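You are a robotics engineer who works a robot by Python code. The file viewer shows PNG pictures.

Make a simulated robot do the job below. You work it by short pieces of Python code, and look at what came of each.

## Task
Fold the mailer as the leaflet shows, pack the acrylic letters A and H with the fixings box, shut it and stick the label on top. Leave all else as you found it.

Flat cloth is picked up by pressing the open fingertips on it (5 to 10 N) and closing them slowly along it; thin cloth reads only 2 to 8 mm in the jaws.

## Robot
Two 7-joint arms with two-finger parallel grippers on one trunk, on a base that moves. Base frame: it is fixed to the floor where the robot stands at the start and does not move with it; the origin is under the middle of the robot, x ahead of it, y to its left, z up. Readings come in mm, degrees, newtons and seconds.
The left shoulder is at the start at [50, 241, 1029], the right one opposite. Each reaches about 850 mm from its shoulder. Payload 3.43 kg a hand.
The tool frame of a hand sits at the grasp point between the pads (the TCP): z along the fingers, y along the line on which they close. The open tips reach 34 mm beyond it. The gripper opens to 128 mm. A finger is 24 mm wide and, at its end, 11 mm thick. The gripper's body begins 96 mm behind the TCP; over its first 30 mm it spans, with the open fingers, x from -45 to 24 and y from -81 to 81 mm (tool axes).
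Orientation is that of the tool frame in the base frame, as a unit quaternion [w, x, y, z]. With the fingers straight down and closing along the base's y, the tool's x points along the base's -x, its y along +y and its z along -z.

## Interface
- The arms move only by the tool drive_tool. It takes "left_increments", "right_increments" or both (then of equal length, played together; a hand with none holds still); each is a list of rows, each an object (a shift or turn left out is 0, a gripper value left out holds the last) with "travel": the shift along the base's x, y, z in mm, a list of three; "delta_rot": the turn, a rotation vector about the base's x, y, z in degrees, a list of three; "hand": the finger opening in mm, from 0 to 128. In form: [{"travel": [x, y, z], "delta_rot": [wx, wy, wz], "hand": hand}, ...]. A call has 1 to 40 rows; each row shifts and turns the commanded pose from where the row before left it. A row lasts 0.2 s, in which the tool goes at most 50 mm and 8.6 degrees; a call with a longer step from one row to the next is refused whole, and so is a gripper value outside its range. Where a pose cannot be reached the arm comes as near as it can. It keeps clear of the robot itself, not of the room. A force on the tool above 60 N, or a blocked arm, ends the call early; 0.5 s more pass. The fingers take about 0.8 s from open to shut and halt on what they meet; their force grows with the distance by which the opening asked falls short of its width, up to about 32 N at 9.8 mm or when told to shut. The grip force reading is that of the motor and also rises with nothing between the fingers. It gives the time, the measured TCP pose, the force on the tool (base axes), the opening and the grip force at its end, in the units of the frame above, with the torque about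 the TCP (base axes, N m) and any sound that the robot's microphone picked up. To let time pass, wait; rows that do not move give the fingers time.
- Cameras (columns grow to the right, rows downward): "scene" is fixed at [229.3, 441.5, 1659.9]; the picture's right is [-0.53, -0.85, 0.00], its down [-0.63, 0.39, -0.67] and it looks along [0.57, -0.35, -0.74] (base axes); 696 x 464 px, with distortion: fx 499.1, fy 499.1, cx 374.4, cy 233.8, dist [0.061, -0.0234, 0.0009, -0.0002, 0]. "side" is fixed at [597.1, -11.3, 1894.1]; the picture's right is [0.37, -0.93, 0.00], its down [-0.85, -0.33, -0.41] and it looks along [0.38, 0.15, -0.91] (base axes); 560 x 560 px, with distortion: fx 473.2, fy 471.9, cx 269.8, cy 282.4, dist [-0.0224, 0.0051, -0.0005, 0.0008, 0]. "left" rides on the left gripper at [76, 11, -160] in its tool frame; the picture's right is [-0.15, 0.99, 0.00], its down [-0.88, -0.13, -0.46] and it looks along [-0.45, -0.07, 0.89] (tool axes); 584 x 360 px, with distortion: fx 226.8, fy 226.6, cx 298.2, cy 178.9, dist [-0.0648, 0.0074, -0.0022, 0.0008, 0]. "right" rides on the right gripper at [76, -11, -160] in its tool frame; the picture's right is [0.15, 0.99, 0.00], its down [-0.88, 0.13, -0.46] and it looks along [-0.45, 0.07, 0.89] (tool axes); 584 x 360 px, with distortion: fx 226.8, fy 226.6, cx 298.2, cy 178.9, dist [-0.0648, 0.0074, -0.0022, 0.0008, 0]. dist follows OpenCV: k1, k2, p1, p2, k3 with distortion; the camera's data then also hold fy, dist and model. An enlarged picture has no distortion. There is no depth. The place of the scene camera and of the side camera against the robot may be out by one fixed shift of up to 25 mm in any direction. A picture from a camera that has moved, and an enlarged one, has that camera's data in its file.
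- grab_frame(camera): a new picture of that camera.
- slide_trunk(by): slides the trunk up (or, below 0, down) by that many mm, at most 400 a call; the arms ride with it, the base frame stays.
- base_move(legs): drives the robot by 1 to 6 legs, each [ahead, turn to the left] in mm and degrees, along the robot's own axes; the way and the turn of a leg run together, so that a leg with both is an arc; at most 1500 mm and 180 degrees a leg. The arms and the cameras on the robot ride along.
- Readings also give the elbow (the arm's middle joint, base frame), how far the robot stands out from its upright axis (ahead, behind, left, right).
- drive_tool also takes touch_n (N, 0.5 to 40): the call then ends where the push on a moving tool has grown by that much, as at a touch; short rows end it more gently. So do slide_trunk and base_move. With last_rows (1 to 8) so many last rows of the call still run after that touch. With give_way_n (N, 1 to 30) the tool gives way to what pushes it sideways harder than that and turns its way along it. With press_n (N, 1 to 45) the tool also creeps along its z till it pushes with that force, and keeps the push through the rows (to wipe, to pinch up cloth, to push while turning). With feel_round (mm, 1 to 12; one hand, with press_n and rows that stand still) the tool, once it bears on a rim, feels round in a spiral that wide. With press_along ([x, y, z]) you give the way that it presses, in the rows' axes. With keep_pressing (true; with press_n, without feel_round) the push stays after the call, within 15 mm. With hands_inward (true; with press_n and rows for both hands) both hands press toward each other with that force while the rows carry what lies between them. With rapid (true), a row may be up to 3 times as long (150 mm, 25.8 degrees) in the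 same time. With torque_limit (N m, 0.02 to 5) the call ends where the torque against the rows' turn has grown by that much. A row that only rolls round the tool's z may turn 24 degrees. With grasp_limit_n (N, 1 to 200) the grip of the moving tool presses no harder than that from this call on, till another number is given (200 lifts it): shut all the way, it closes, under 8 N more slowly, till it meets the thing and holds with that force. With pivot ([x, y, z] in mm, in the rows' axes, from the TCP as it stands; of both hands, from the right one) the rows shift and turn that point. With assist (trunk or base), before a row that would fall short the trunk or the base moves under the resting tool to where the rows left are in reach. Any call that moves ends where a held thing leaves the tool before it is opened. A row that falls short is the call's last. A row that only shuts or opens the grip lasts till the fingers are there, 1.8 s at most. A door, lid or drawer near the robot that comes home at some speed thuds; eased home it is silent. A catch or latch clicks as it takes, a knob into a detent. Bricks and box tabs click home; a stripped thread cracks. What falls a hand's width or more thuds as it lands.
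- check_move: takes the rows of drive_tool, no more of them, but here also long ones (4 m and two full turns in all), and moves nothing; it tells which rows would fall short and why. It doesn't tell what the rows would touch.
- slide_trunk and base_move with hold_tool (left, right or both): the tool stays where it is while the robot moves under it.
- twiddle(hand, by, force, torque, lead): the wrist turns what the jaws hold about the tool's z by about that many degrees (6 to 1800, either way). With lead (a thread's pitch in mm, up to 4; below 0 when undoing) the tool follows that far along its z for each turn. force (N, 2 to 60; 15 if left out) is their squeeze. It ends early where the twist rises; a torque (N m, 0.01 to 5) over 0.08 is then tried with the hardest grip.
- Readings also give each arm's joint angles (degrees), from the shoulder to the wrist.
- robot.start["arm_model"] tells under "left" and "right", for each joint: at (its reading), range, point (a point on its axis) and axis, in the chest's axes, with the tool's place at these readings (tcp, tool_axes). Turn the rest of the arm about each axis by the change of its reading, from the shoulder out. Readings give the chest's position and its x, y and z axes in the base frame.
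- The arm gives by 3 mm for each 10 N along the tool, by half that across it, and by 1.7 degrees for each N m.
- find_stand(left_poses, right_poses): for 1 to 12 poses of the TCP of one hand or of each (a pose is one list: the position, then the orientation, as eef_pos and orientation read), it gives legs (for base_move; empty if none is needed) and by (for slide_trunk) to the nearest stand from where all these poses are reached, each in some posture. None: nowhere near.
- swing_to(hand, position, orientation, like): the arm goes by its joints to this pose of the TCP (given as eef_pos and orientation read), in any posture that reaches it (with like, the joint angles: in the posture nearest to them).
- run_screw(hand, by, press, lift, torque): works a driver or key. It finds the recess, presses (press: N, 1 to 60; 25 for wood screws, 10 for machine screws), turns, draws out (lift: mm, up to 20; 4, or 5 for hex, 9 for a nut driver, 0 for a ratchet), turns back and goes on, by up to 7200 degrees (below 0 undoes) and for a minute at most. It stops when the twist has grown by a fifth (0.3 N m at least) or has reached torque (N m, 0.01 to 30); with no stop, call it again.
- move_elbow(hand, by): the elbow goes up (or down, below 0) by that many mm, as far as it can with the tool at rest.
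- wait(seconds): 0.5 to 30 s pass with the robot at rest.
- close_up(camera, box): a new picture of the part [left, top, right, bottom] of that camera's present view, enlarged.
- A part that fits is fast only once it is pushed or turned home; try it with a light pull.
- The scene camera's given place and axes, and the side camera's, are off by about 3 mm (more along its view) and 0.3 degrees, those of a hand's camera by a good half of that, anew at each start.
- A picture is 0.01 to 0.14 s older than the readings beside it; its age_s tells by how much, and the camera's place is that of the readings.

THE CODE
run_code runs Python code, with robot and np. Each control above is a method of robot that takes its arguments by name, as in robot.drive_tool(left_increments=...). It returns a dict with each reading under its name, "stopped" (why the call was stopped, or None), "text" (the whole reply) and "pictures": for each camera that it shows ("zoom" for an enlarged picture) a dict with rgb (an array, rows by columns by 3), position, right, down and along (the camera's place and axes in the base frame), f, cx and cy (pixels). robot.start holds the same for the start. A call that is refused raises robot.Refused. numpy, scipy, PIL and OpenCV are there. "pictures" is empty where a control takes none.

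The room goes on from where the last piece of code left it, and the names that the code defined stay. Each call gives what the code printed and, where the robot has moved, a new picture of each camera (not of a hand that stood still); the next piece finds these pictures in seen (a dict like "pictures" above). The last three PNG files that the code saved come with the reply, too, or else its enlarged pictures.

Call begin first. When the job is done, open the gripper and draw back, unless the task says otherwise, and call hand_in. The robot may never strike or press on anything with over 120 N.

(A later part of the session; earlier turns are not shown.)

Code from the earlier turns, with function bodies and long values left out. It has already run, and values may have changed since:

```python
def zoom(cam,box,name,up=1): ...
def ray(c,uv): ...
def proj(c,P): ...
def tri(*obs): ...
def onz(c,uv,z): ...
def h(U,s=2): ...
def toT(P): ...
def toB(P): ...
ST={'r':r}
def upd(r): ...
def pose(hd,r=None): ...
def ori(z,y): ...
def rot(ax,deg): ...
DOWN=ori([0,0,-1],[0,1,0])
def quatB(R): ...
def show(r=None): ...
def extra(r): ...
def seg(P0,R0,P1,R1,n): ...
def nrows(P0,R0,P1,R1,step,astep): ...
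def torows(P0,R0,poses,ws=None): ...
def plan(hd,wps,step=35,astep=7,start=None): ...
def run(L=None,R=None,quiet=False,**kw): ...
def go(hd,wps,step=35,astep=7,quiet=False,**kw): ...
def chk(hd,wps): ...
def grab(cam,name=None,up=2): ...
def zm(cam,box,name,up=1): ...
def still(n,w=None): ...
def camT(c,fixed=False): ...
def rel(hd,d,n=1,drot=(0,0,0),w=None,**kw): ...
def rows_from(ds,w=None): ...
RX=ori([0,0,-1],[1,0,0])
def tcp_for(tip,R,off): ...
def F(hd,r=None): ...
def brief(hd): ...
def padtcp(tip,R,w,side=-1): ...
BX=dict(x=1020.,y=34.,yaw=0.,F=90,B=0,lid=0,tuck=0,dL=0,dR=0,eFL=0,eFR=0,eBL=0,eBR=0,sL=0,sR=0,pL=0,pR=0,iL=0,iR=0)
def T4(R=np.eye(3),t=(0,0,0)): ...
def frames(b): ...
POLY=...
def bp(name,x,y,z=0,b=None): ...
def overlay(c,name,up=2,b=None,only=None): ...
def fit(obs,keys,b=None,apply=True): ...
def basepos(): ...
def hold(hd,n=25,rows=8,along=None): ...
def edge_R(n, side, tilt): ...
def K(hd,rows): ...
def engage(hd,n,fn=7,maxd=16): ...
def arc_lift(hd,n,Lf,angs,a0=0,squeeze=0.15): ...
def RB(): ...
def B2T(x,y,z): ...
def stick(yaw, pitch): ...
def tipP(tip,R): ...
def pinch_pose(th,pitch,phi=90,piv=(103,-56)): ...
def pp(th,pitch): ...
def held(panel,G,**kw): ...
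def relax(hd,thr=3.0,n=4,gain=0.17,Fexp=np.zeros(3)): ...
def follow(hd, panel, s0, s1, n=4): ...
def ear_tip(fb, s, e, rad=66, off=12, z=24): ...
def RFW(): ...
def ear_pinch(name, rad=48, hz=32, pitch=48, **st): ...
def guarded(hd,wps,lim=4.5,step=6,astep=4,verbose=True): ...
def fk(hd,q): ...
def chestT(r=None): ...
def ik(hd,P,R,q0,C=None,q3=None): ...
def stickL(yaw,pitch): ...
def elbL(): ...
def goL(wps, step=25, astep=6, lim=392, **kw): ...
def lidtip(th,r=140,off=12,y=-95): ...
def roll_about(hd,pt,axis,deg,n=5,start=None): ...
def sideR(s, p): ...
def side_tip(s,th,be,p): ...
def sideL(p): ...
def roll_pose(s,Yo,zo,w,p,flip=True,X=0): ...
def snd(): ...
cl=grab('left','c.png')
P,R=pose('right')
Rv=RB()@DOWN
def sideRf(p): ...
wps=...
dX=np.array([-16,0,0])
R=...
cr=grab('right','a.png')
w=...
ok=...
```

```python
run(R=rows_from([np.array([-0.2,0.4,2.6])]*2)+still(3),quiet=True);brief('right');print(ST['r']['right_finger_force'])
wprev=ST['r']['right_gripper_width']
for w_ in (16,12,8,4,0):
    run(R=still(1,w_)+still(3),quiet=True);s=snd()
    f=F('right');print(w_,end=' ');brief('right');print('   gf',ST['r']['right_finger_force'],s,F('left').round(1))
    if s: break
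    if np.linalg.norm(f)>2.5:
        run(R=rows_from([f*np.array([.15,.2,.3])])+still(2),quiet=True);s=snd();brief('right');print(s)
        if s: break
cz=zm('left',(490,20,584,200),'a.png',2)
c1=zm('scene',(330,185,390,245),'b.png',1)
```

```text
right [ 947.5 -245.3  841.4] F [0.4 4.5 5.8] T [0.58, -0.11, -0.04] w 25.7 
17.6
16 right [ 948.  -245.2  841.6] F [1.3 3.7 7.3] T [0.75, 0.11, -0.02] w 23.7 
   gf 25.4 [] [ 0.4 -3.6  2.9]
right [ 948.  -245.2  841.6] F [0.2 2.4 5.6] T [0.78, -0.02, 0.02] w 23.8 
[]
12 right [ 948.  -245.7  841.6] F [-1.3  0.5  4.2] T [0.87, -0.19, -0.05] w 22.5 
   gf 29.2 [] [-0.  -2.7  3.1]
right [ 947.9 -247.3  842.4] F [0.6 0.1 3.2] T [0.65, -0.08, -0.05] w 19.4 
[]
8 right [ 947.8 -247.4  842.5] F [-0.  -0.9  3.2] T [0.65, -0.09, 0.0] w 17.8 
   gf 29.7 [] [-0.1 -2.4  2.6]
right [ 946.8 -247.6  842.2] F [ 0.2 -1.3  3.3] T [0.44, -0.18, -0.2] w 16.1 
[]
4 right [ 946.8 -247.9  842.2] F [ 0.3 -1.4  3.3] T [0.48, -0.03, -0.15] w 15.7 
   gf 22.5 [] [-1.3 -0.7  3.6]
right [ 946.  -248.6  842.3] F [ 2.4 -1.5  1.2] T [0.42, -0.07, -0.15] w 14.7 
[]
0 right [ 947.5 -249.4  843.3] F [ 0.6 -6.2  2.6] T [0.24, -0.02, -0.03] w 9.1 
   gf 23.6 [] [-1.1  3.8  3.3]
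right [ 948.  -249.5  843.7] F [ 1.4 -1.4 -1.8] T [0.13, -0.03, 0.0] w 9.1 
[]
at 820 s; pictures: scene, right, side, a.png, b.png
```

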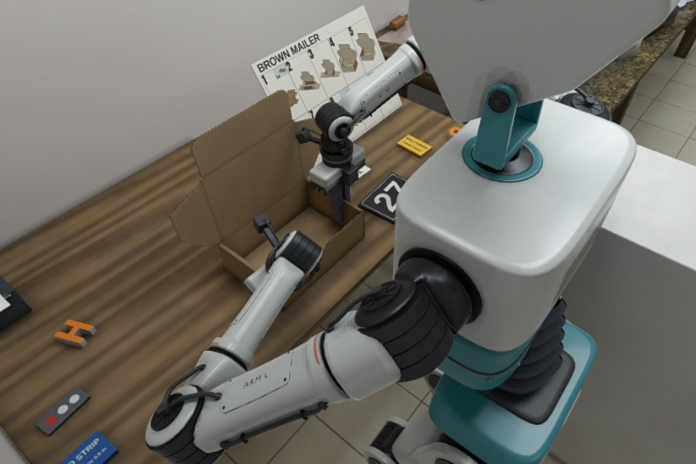

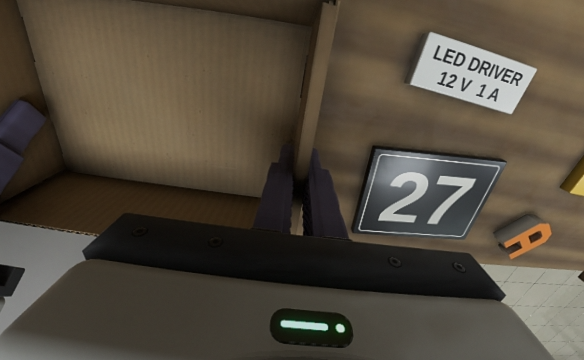

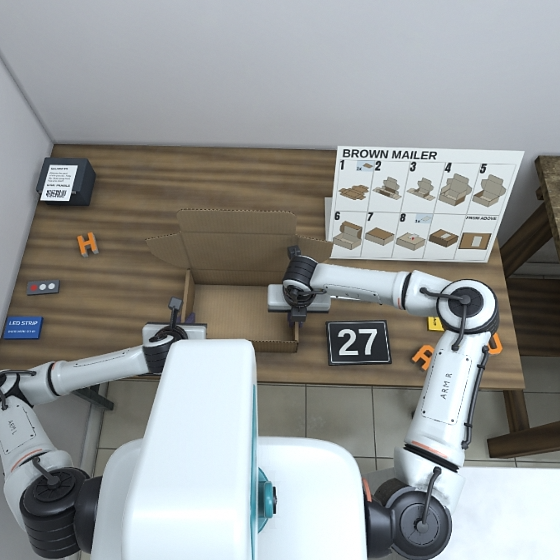

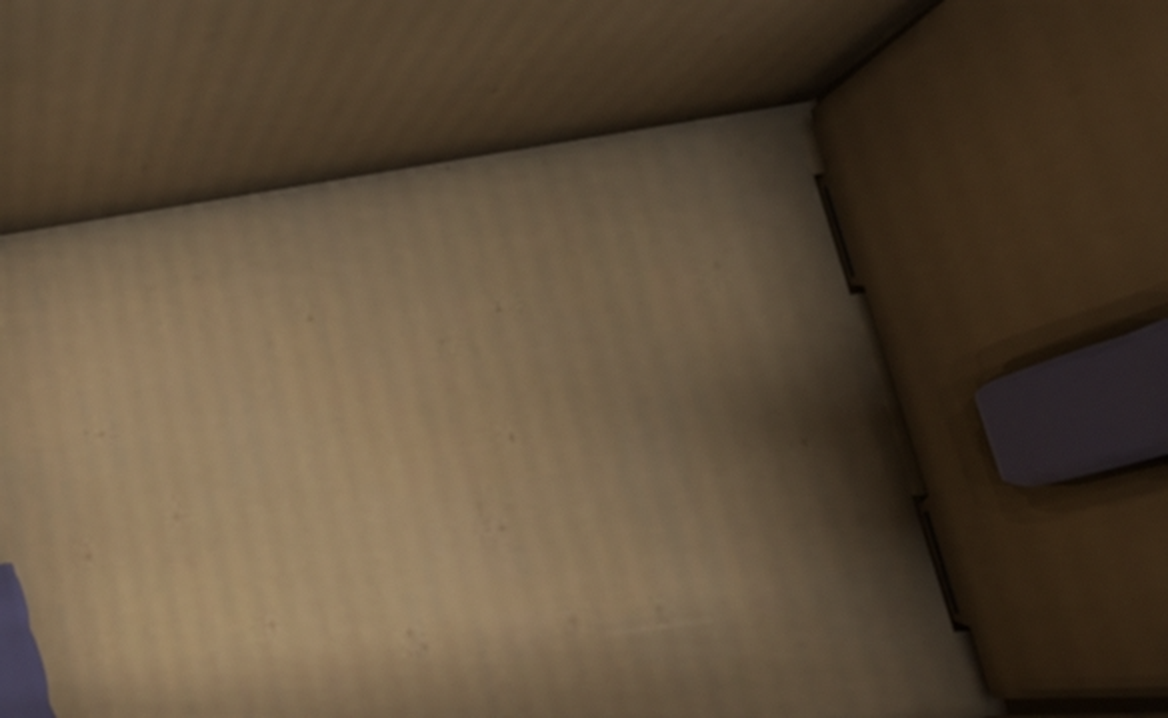

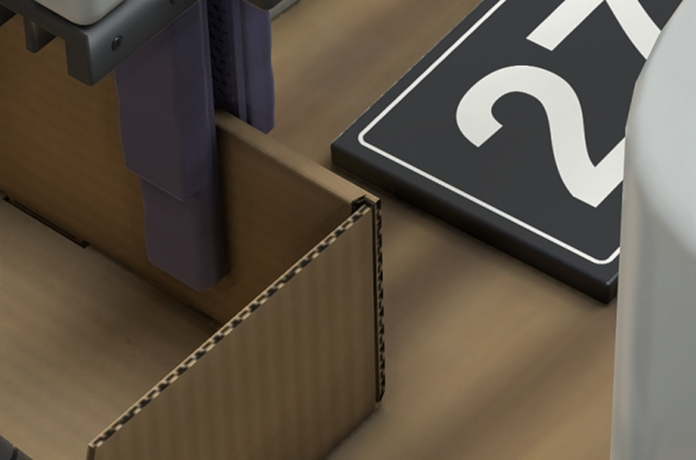

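```python
z0=pose('right')[0][2]
for i in range(12):
    run(R=rows_from([np.array([0,0,-1.0])]*2)+still(2),quiet=True)
    r=ST['r'];dz=pose('right')[0][2]-z0
    print(i,round(dz,1),F('right').round(1),r['right_gripper_width'],r['right_finger_force'],snd(),r['stopped'])
    if snd() or F('right')[2]>40 or dz<-7 or r['stopped']: break
cz=zm('left',(520,30,584,190),'a.png',2)
c1=zm('scene',(330,185,390,245),'b.png',1)
```

```text
0 0.1 [ 0.6 -4.6  1.5] 9.1 23.9 [] None
1 0.1 [ 0.2 -3.6  6.3] 9.1 23.8 [] None
2 0.1 [-1.  -4.  13.2] 9.1 23.0 [] None
3 0.1 [-1.8 -6.5 14.6] 9.1 23.4 [] None
4 -0.2 [-4.1 -7.  19.8] 8.9 23.7 [] None
5 -1.5 [-5.7 -8.4 24.5] 9.0 23.5 ['heard: click, click'] None
at 826 s; pictures: scene, side, a.png, b.png
```

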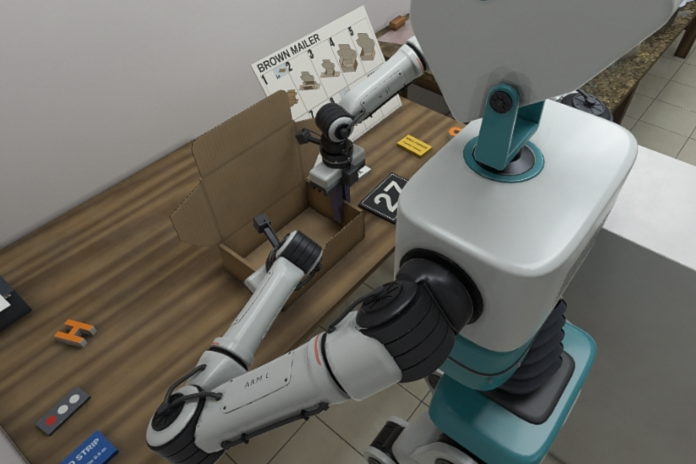

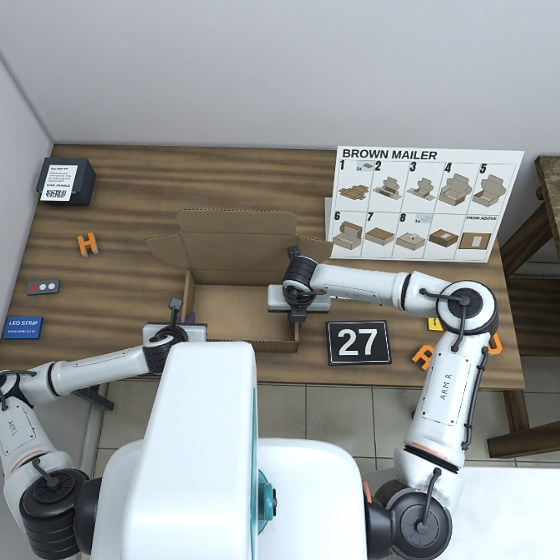

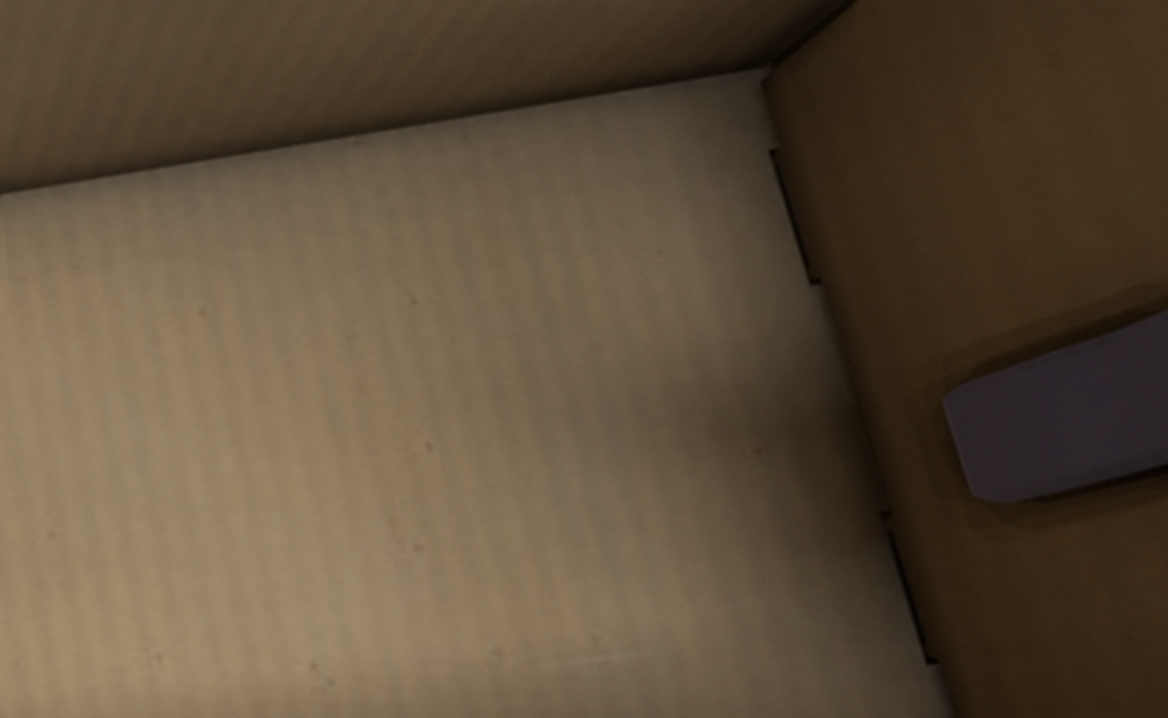

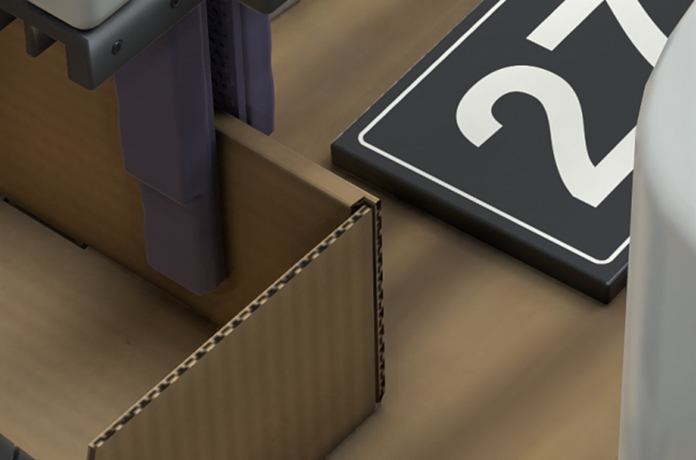

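```python
run(R=rows_from([np.array([-0.4,-0.6,2.5])]*2)+still(2),quiet=True);brief('right')
run(R=still(1,40)+still(4),quiet=True);brief('right');print(snd())
rel('right',[-10,0,110],5,quiet=True);print(snd())
P,R=pose('right')
go('right',[(P+[-40,-120,70],R)],quiet=True)
cz=zm('left',(490,20,584,200),'a.png',1)
zm('side',(328,210,408,262),'b.png',2)
c2=zm('side',(140,170,340,370),'c.png',1);BX.update(sR=90,pR=90,iR=90,eBR=90,eFR=90);overlay(c2,'c.png',2)
```

```text
right [ 948.5 -248.7  842.2] F [ 0.2 -4.5 11. ] T [0.16, 0.1, -0.03] w 8.9 
right [ 945.6 -248.8  836.3] F [-0.2  0.3 -0.1] T [-0.0, -0.01, 0.03] w 40.2 
[]
[]
at 831 s; pictures: scene, right, side, a.png, b.png, c.png
```

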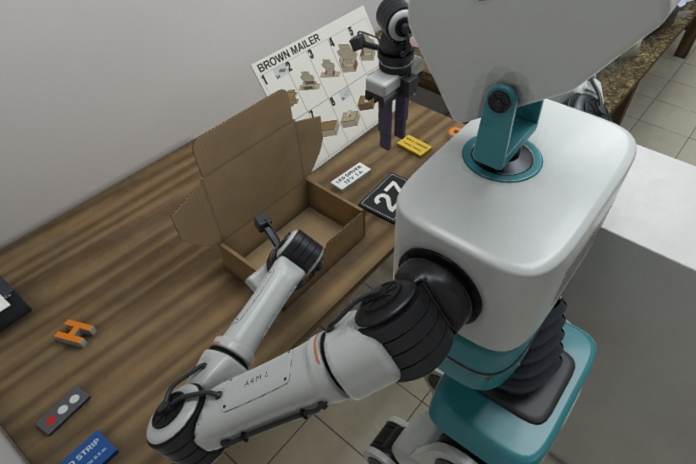

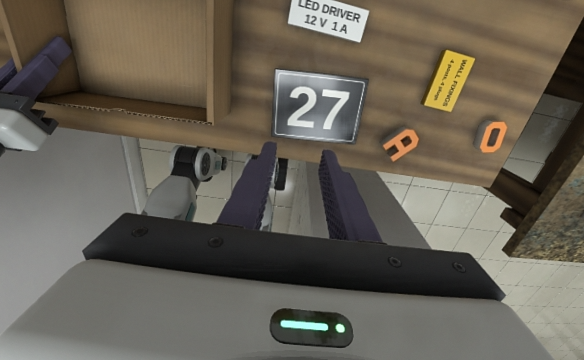

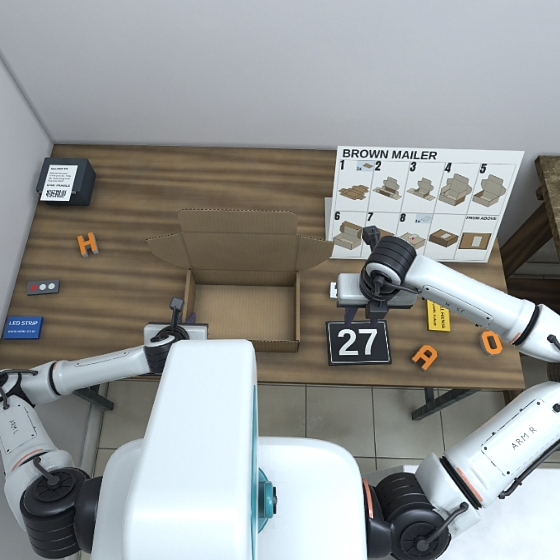

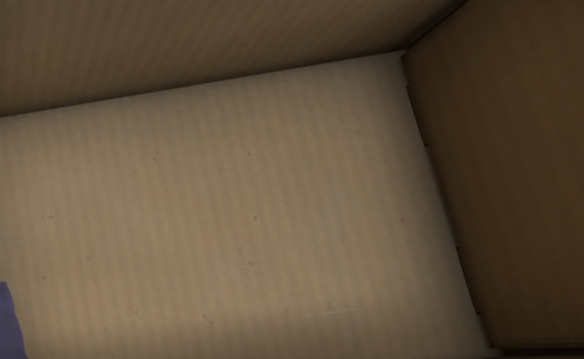

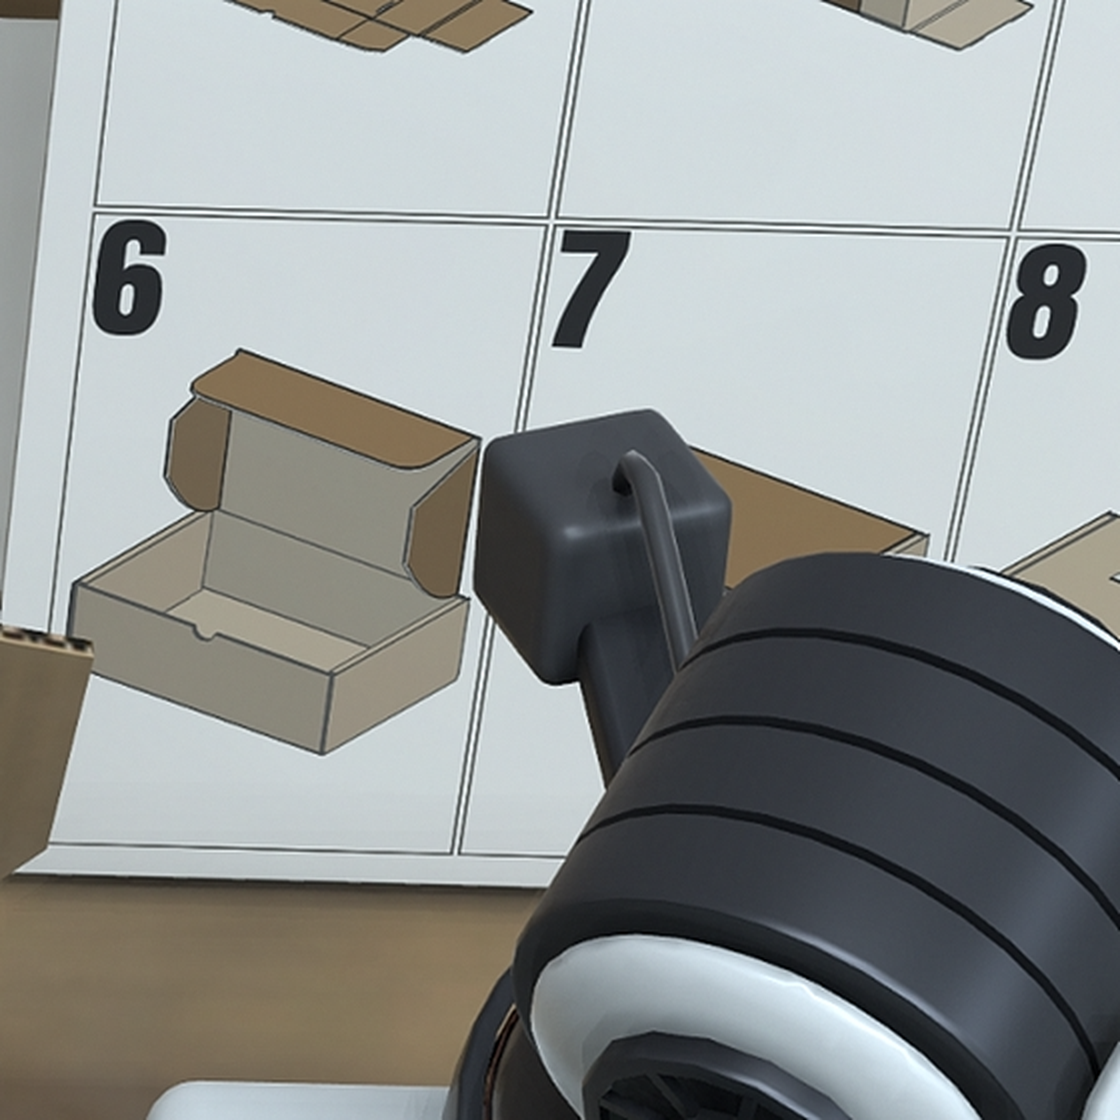

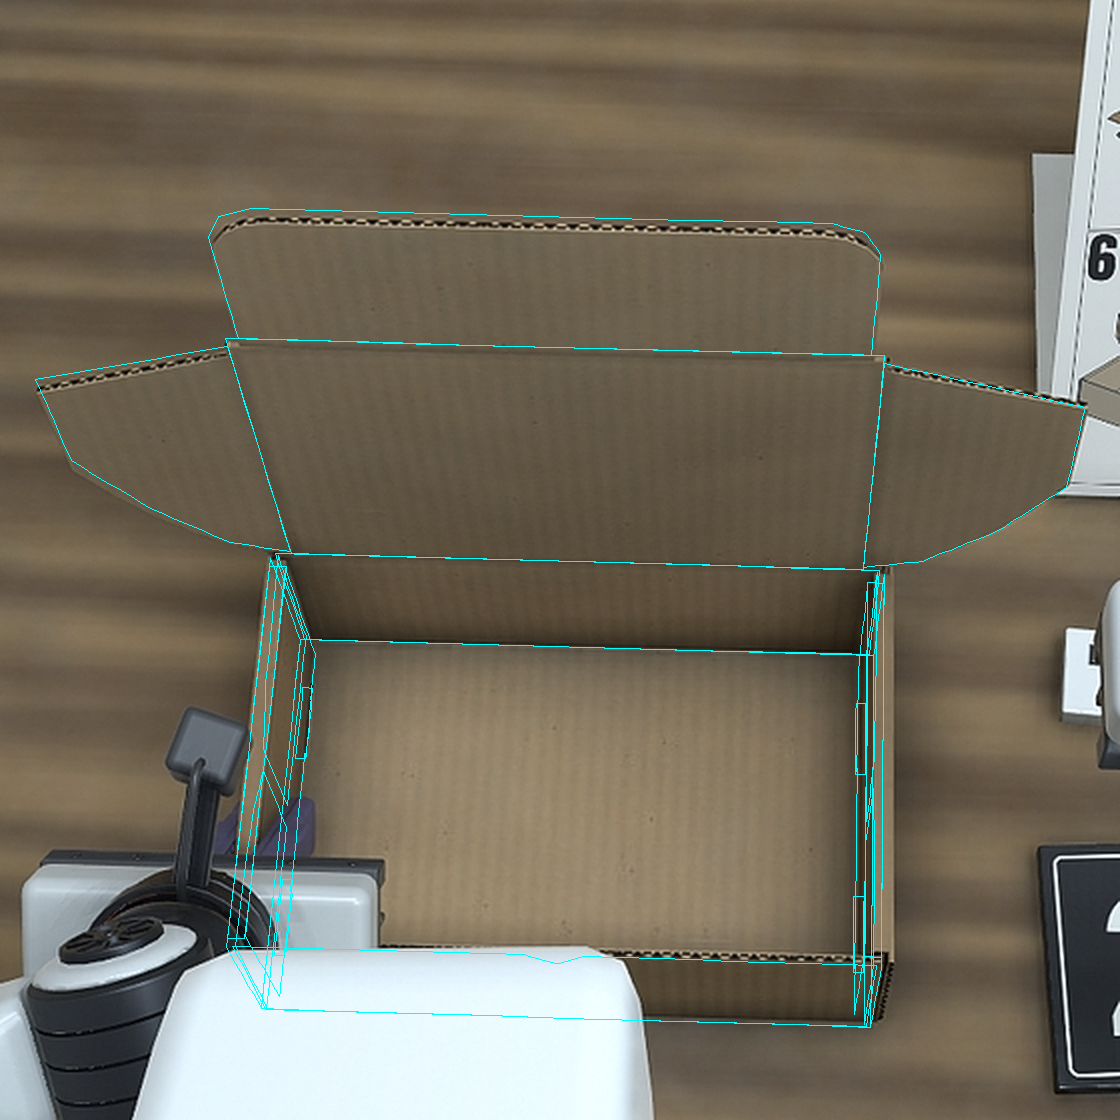

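```python
print(POLY['dR'],POLY['lid'],POLY['tuck'])
BX.update(x=966,y=-120.5,yaw=-0.1,B=90)
def dust_pose(s,u,d,beta,**kw):
    n='dL' if s>0 else 'dR';M=frames(dict(BX,**kw))[n];b=np.radians(beta)
    z=np.array([-np.cos(b),-s*np.sin(b),0]);x=np.array([np.sin(b),-s*np.cos(b),0])
    R=M[:3,:3]@np.stack([x,np.cross(z,x),z],1);tip=(M@[u,s*d,0,1])[:3]
    return (tipP(tip,R),R)
Pa,Ra=dust_pose(-1,185,54,0);print(Pa,Ra.round(2))
P,R=pose('right')
wps=[(np.array([930,-360,Pa[2]]),R),(Pa+[-60,-20,0],Ra,34),(Pa,Ra,34)]
chk('right',wps+[dust_pose(-1,112,54,0)]+[dust_pose(-1,112,54,0,dR=a) for a in (30,60,95)])
go('right',wps,step=30,quiet=True);show()
cr=grab('right');overlay(cr,'a.png',2)
```

```text
[(2, 0), (9, -25), (37, -54), (75, -79), (137, -79), (164, 0)] [(0, -124), (169.5, -124), (169.5, 124), (0, 124)] [(0, -119), (65, -119), (78, -113), (83, -101), (83, 101), (78, 113), (65, 119), (0, 119)]
[1061.8 -298.7 1089.9] [[ 0.  1. -0.]
 [ 1. -0.  0.]
 [ 0. -0. -1.]]
every row is in reach
t 835.7 stopped: None
  left P [938.6   8.3 830.2] z [ 0.58  0.   -0.82] y [-0.   -1.   -0.01] F [0.  0.7 3.1] w 9.6 gf 14.2 elb [ 719.  295. 1011.] q [  48   44  -75  126 -157   86   76]
  right P [1063.4 -299.2 1090.4] z [-0.03 -0.   -1.  ] y [ 1.    0.01 -0.03] F [-0.1  0.5 -0.4] w 34.1 gf 0.1 elb [ 829. -466. 1268.] q [111  18 -98  56 -72 102 -52]
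  >> right joints allow a turn about the tool's z of: [230.0, -120.0]
at 836 s; pictures: scene, right, side, a.png
```

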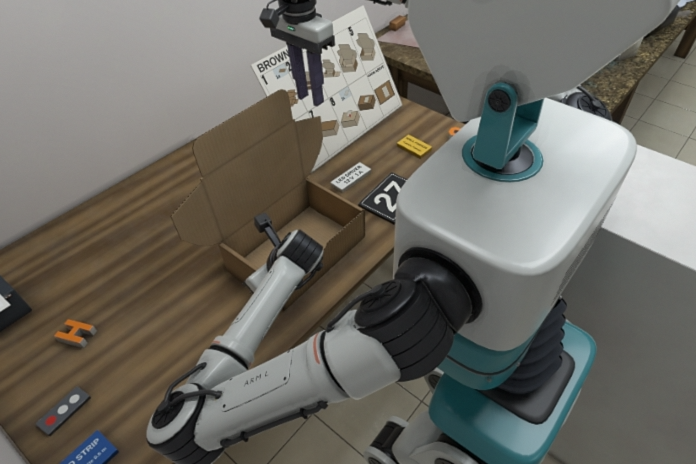

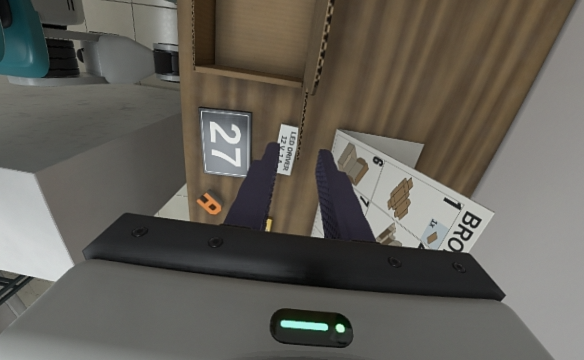

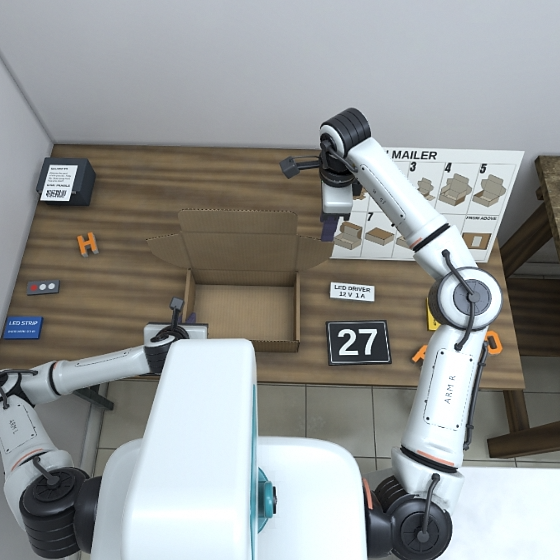

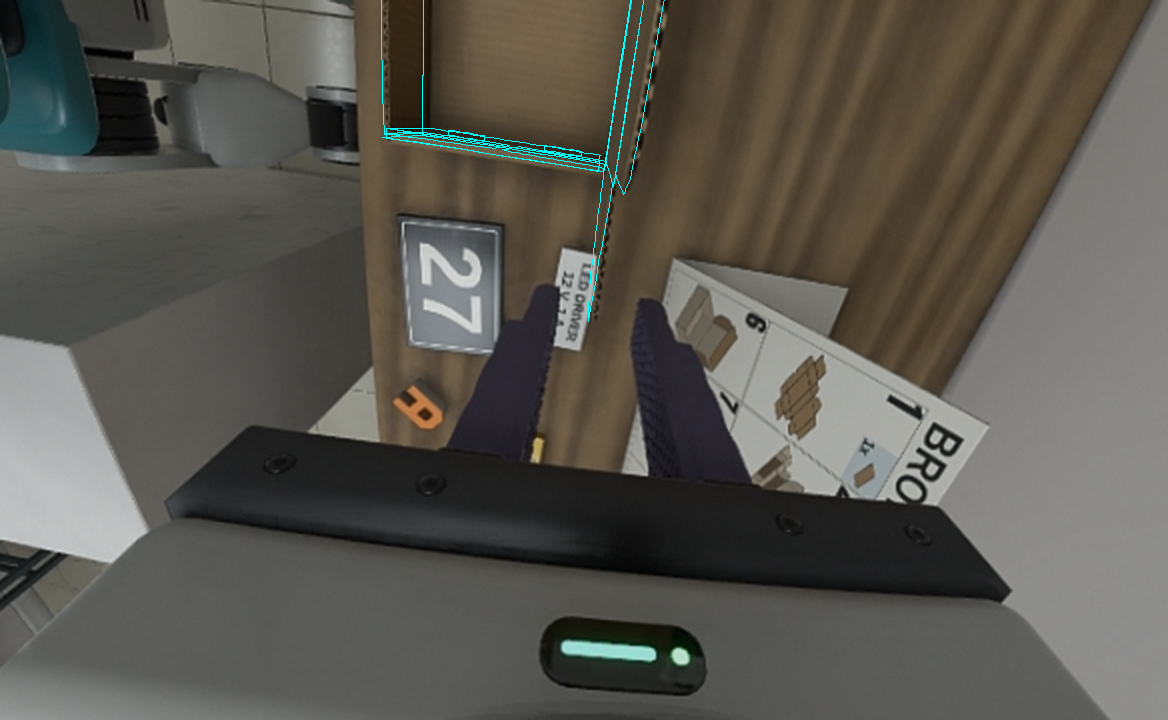

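```python
BX.update(B=89.2,lid=-2.3)
ok=guarded('right',[dust_pose(-1,u,54,0) for u in (150,130,112)],lim=4,step=8)
if ok:
    run(R=still(1,0)+still(3),quiet=True);brief('right')
    a0=0
    for a in (20,40,60,78,95):
        follow('right','dR',{'dR':a0,'y':BX['y']+1.5},{'dR':a,'y':BX['y']+1.5},5);a0=a
        if np.linalg.norm(F('right'))>4: relax('right',2.5)
        if np.linalg.norm(F('right'))>8: break
    BX['dR']=a0
brief('left');show()
c2=zm('side',(140,170,340,370),'c.png',1);overlay(c2,'c.png',2)
```

```text
0 right [1065.4 -297.6 1055.4] F [ 0.6 -0.2 -0.4] T [-0.01, -0.02, 0.03] w 34.1 
1 right [1064.8 -299.3 1032.7] F [-1.2  0.3 -0.4] T [0.04, 0.02, -0.02] w 34.1 
2 right [1064.8 -299.3 1015.4] F [-0.5 -0.5  0. ] T [-0.02, -0.02, 0.02] w 34.1 
right [1064.9 -299.3 1015.6] F [0.4 0.3 0.4] T [-0.02, -0.12, -0.07] w 2.0 
{'dR': 20, 'y': -119.0} right [1045.3 -294.  1016.5] F [ 0.6 -2.1  1.2] T [0.02, -0.17, -0.09] w 2.0 
{'dR': 40, 'y': -119.0} right [1027.2 -287.  1018.1] F [ 0.2  0.6 -1.4] T [-0.11, -0.04, 0.07] w 2.0 
{'dR': 60, 'y': -119.0} right [1014.9 -272.5 1018.6] F [ 0.3 -0.4 -0.6] T [-0.05, -0.08, 0.06] w 2.0 
{'dR': 78, 'y': -119.0} right [1008.6 -254.5 1019.7] F [ 1.3 -2.5 -1.8] T [-0.21, -0.12, -0.03] w 2.0 
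{'dR': 95, 'y': -119.0} right [1006.4 -238.2 1020. ] F [ 0.8 -2.7  0.1] T [-0.16, -0.23, -0.04] w 2.0 
left [938.5   8.7 830.1] F [-0.5  2.3  3.5] T [-0.2, 0.06, -0.16] w 9.6 
t 852.4 stopped: None
  left P [938.5   8.7 830.1] z [ 0.57  0.   -0.82] y [-0.01 -1.   -0.01] F [-0.5  2.3  3.5] w 9.6 gf 13.7 elb [ 714.  294. 1012.] q [  48   44  -75  126 -156   86   76]
  right P [1006.4 -238.2 1020. ] z [-0.04 -0.   -1.  ] y [-0.09 -1.    0.01] F [ 0.8 -2.7  0.1] w 2.0 gf 31.7 elb [ 826. -468. 1271.] q [ 112   19 -108   76  -65   87   59]
  >> right joints allow a turn about the tool's z of: [130.0, -230.0]
at 852 s; pictures: scene, right, side, c.png
```

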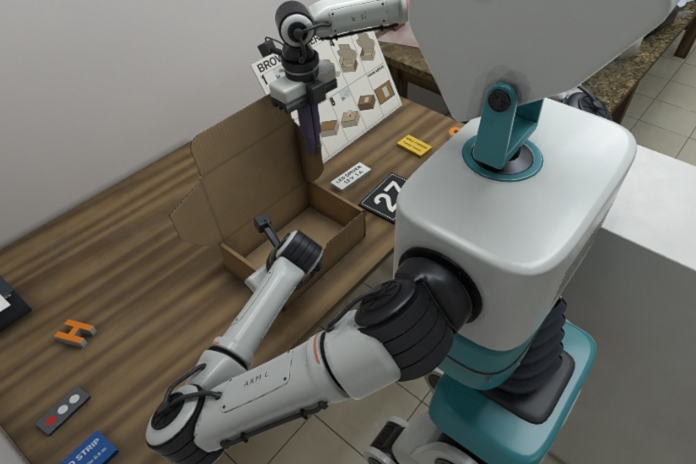

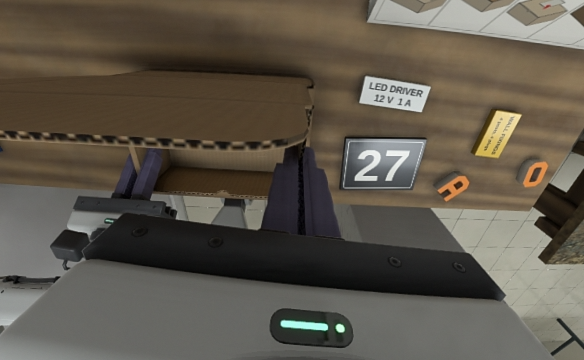

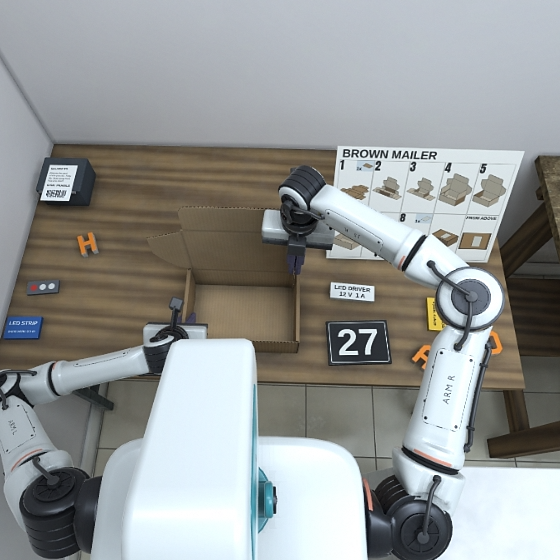

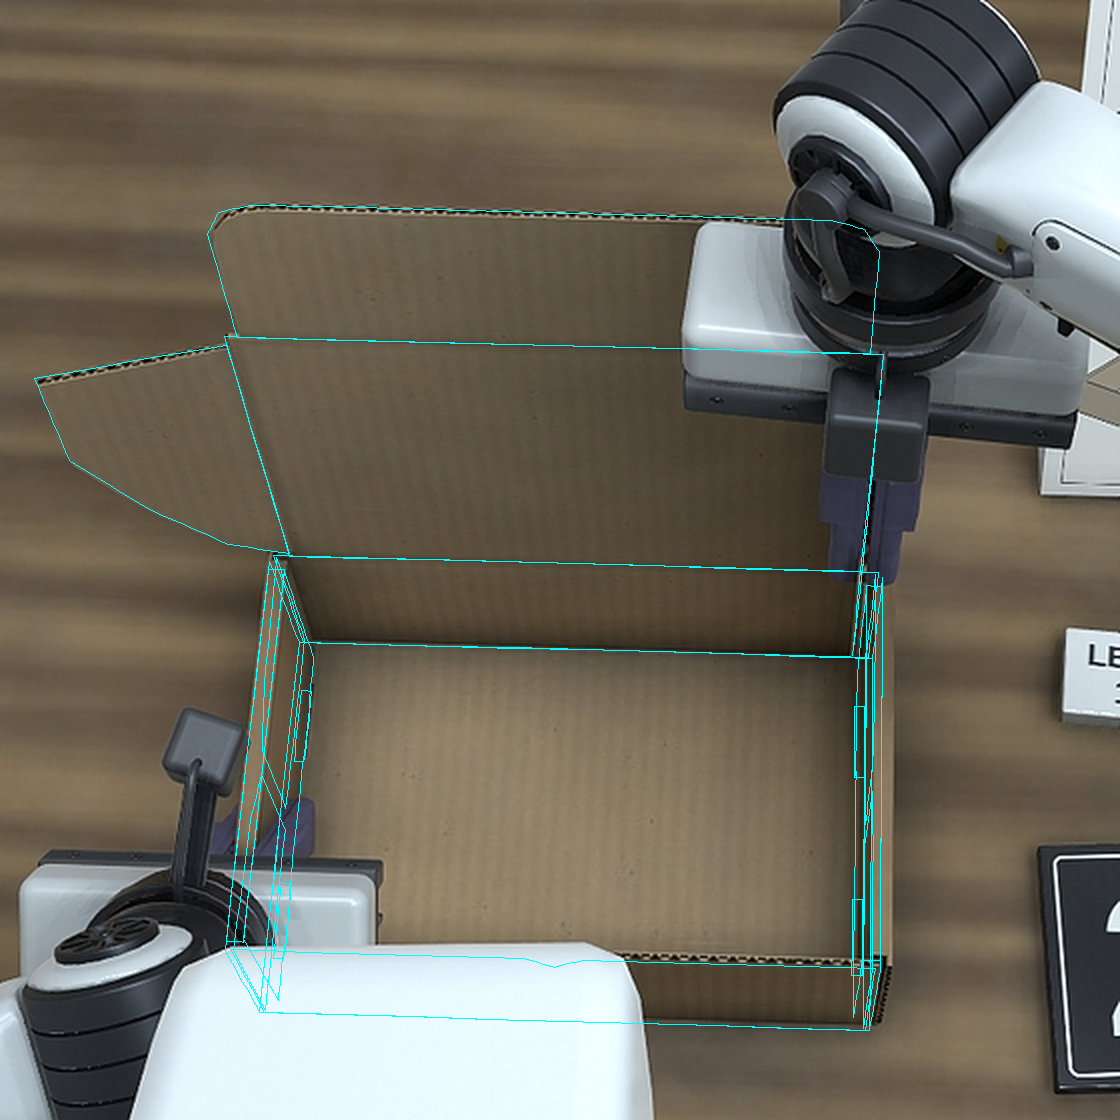

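```python
follow('right','dR',{'dR':95,'y':BX['y']+1.5},{'dR':80,'y':BX['y']+1.5},4)
follow('right','dR',{'dR':80,'y':BX['y']+1.5},{'dR':66,'y':BX['y']+1.5},4);BX['dR']=66
run(R=still(1,30)+still(3),quiet=True);brief('right')
rel('right',[0,0,62],4,quiet=True);brief('right')
cr=grab('right');overlay(cr,'a.png',2)
P,R=pose('right');Rr=RB()@RX
wps=[(P+[-110,0,10],R),(B2T(-88.5,-80,260),Rr,36),(B2T(-88.5,-65,150),Rr,36)]
chk('right',wps)
go('right',wps,step=25,quiet=True);brief('right')
ok=guarded('right',[(B2T(-87.5,-65,z),Rr) for z in (110,70,40)],step=10)
if ok:
    run(R=still(1,0)+still(3),quiet=True);brief('right');relax('right',2)
c2=zm('side',(140,170,340,370),'c.png',1);overlay(c2,'c.png',2)
```

```text
{'dR': 80, 'y': -119.0} right [1008.3 -252.7 1020.3] F [ 0.6 -1.4 -1.5] T [-0.12, -0.12, 0.0] w 2.0 
{'dR': 66, 'y': -119.0} right [1013.  -266.7 1019.6] F [-0.3  1.1 -1.3] T [-0.12, 0.04, 0.08] w 2.0 
right [1012.9 -267.  1020.9] F [1.2 0.1 0.2] T [0.04, 0.01, 0.01] w 29.8 
right [1012.8 -267.4 1082.6] F [ 0.4  0.3 -0.2] T [-0.01, 0.0, 0.0] w 29.8 
every row is in reach
right [ 875.2 -183.   931.3] F [-0.2  0.6  0.3] T [-0.03, 0.01, 0.01] w 35.7 
0 right [ 877.6 -188.   891. ] F [ 0.5 -0.8 -0.5] T [-0.02, -0.0, -0.03] w 35.7 
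1 right [ 881.1 -185.   852.9] F [ 0.1 -0.4  0.2] T [-0.01, 0.0, 0.0] w 35.7 
2 right [ 879.6 -185.3  822.7] F [0.1 0.8 0.3] T [-0.01, 0.04, 0.0] w 35.7 
right [ 880.2 -186.   822.9] F [ 2.9  0.1 -0.5] T [-0.0, -0.04, -0.22] w 2.4 
right [ 880.  -185.8  822.9] F [ 2.2 -2.6  0.4] T [-0.02, -0.06, -0.22] w 2.4
at 873 s; pictures: scene, right, side, a.png, c.png
```

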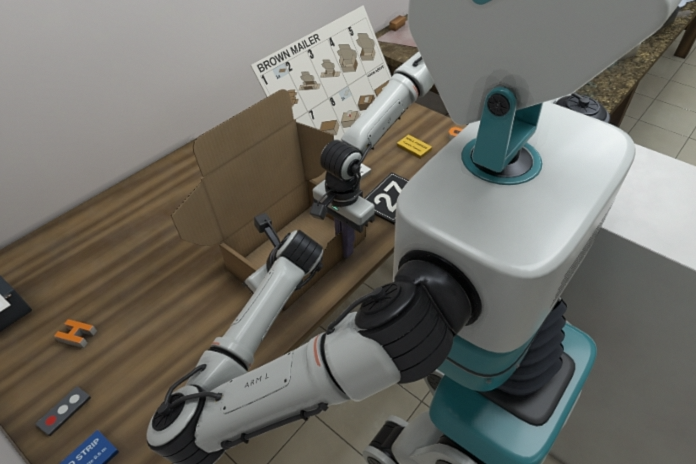

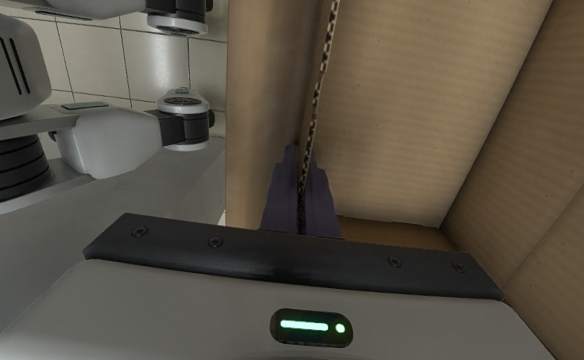

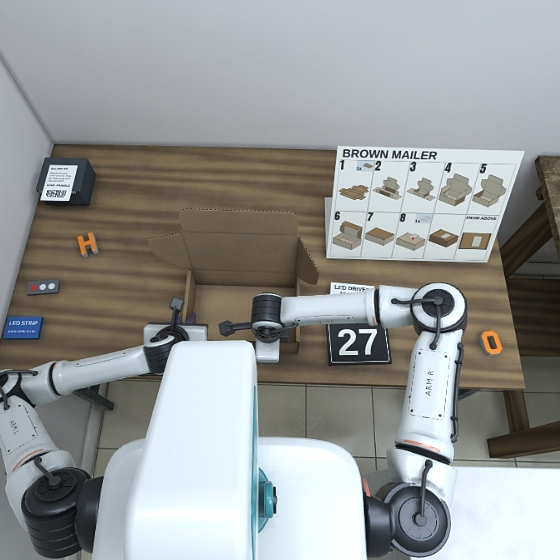

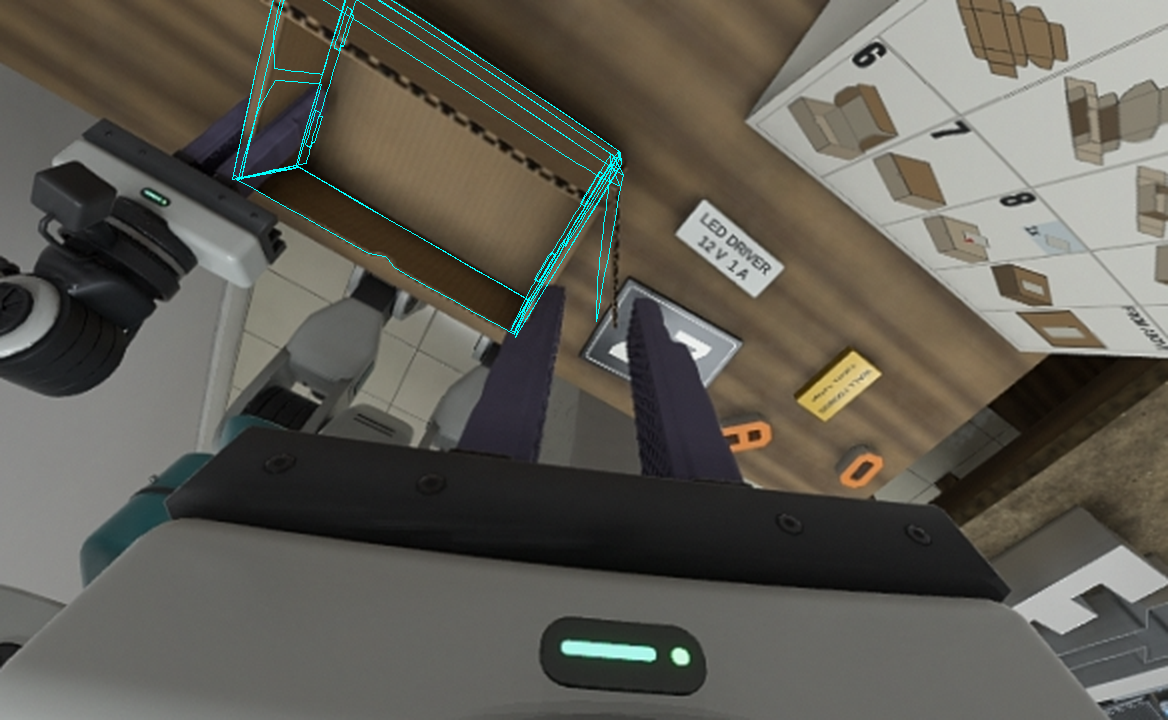

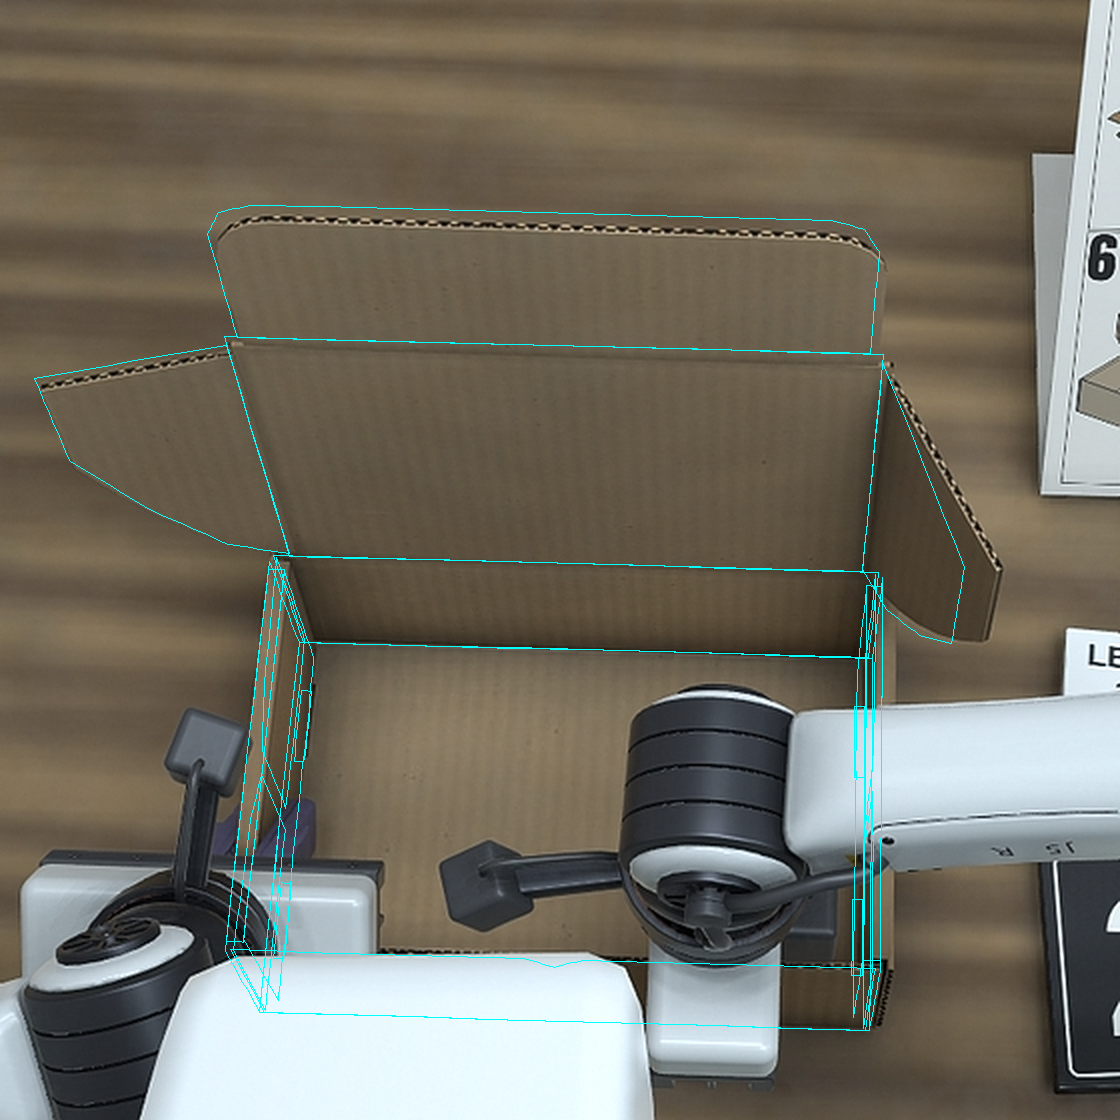

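```python
BX.update(dR=56,B=90,lid=-2)
run(L=still(1,34)+still(4),quiet=True,grasp_limit_n=200);brief('left');brief('right')
run(R=rows_from([np.array([0,0,-1.3])])+still(2),quiet=True);brief('right')
P,R=pose('left')
Pa,Ra=dust_pose(1,185,54,0);print(Pa,Ra.round(2))
Rm=RB()@rot('y',-15)@DOWN@rot('z',180)
wps=[(P+[0,0,95],R),(np.array([910,50,1010]),Rm),(np.array([940,70,Pa[2]]),rot('z',-45)@RB()@DOWN@rot('z',180)),(Pa+[-50,15,0],Ra),(Pa,Ra)]
chk('left',wps+[dust_pose(1,112,54,0)]+[dust_pose(1,112,54,0,dL=a) for a in (30,60,95)])
print(goL(wps));show()
cl=grab('left');overlay(cl,'a.png',2)
```

```text
left [939.3   8.3 829.5] F [-0.5 -0.   0.1] T [-0.01, 0.0, 0.02] w 34.4 
right [ 880.1 -184.8  822.5] F [-1.3  0.3  0.2] T [0.06, -0.02, 0.02] w 2.4 
right [ 881.4 -185.9  821.8] F [-1.7  1.8  3.6] T [-0.32, -0.06, -0.09] w 2.4 
[1062.5   57.3 1089.9] [[-0. -1. -0.]
 [-1.  0.  0.]
 [ 0.  0. -1.]]
every row is in reach
ok elbow [ 816.  194. 1255.] [109  22 -94  54 -76 105 -58]
True
t 884.2 stopped: None
  left P [1063.1   56.8 1090. ] z [-0.04 -0.   -1.  ] y [-1.    0.    0.04] F [ 0.2  0.2 -0.3] w 34.4 gf 0.1 elb [ 816.  194. 1255.] q [109  22 -94  54 -76 105 -58]
  right P [ 881.5 -186.1  821.7] z [ 0. -0. -1.] y [1. 0. 0.] F [ 0.5 -1.   3.6] w 2.4 gf 32.0 elb [ 845. -464. 1164.] q [  92   18 -111  104  -93   70   -3]
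  >> left joints allow a turn about the tool's z of: [110.0, -230.0]
at 884 s; pictures: scene, left, side, a.png
```

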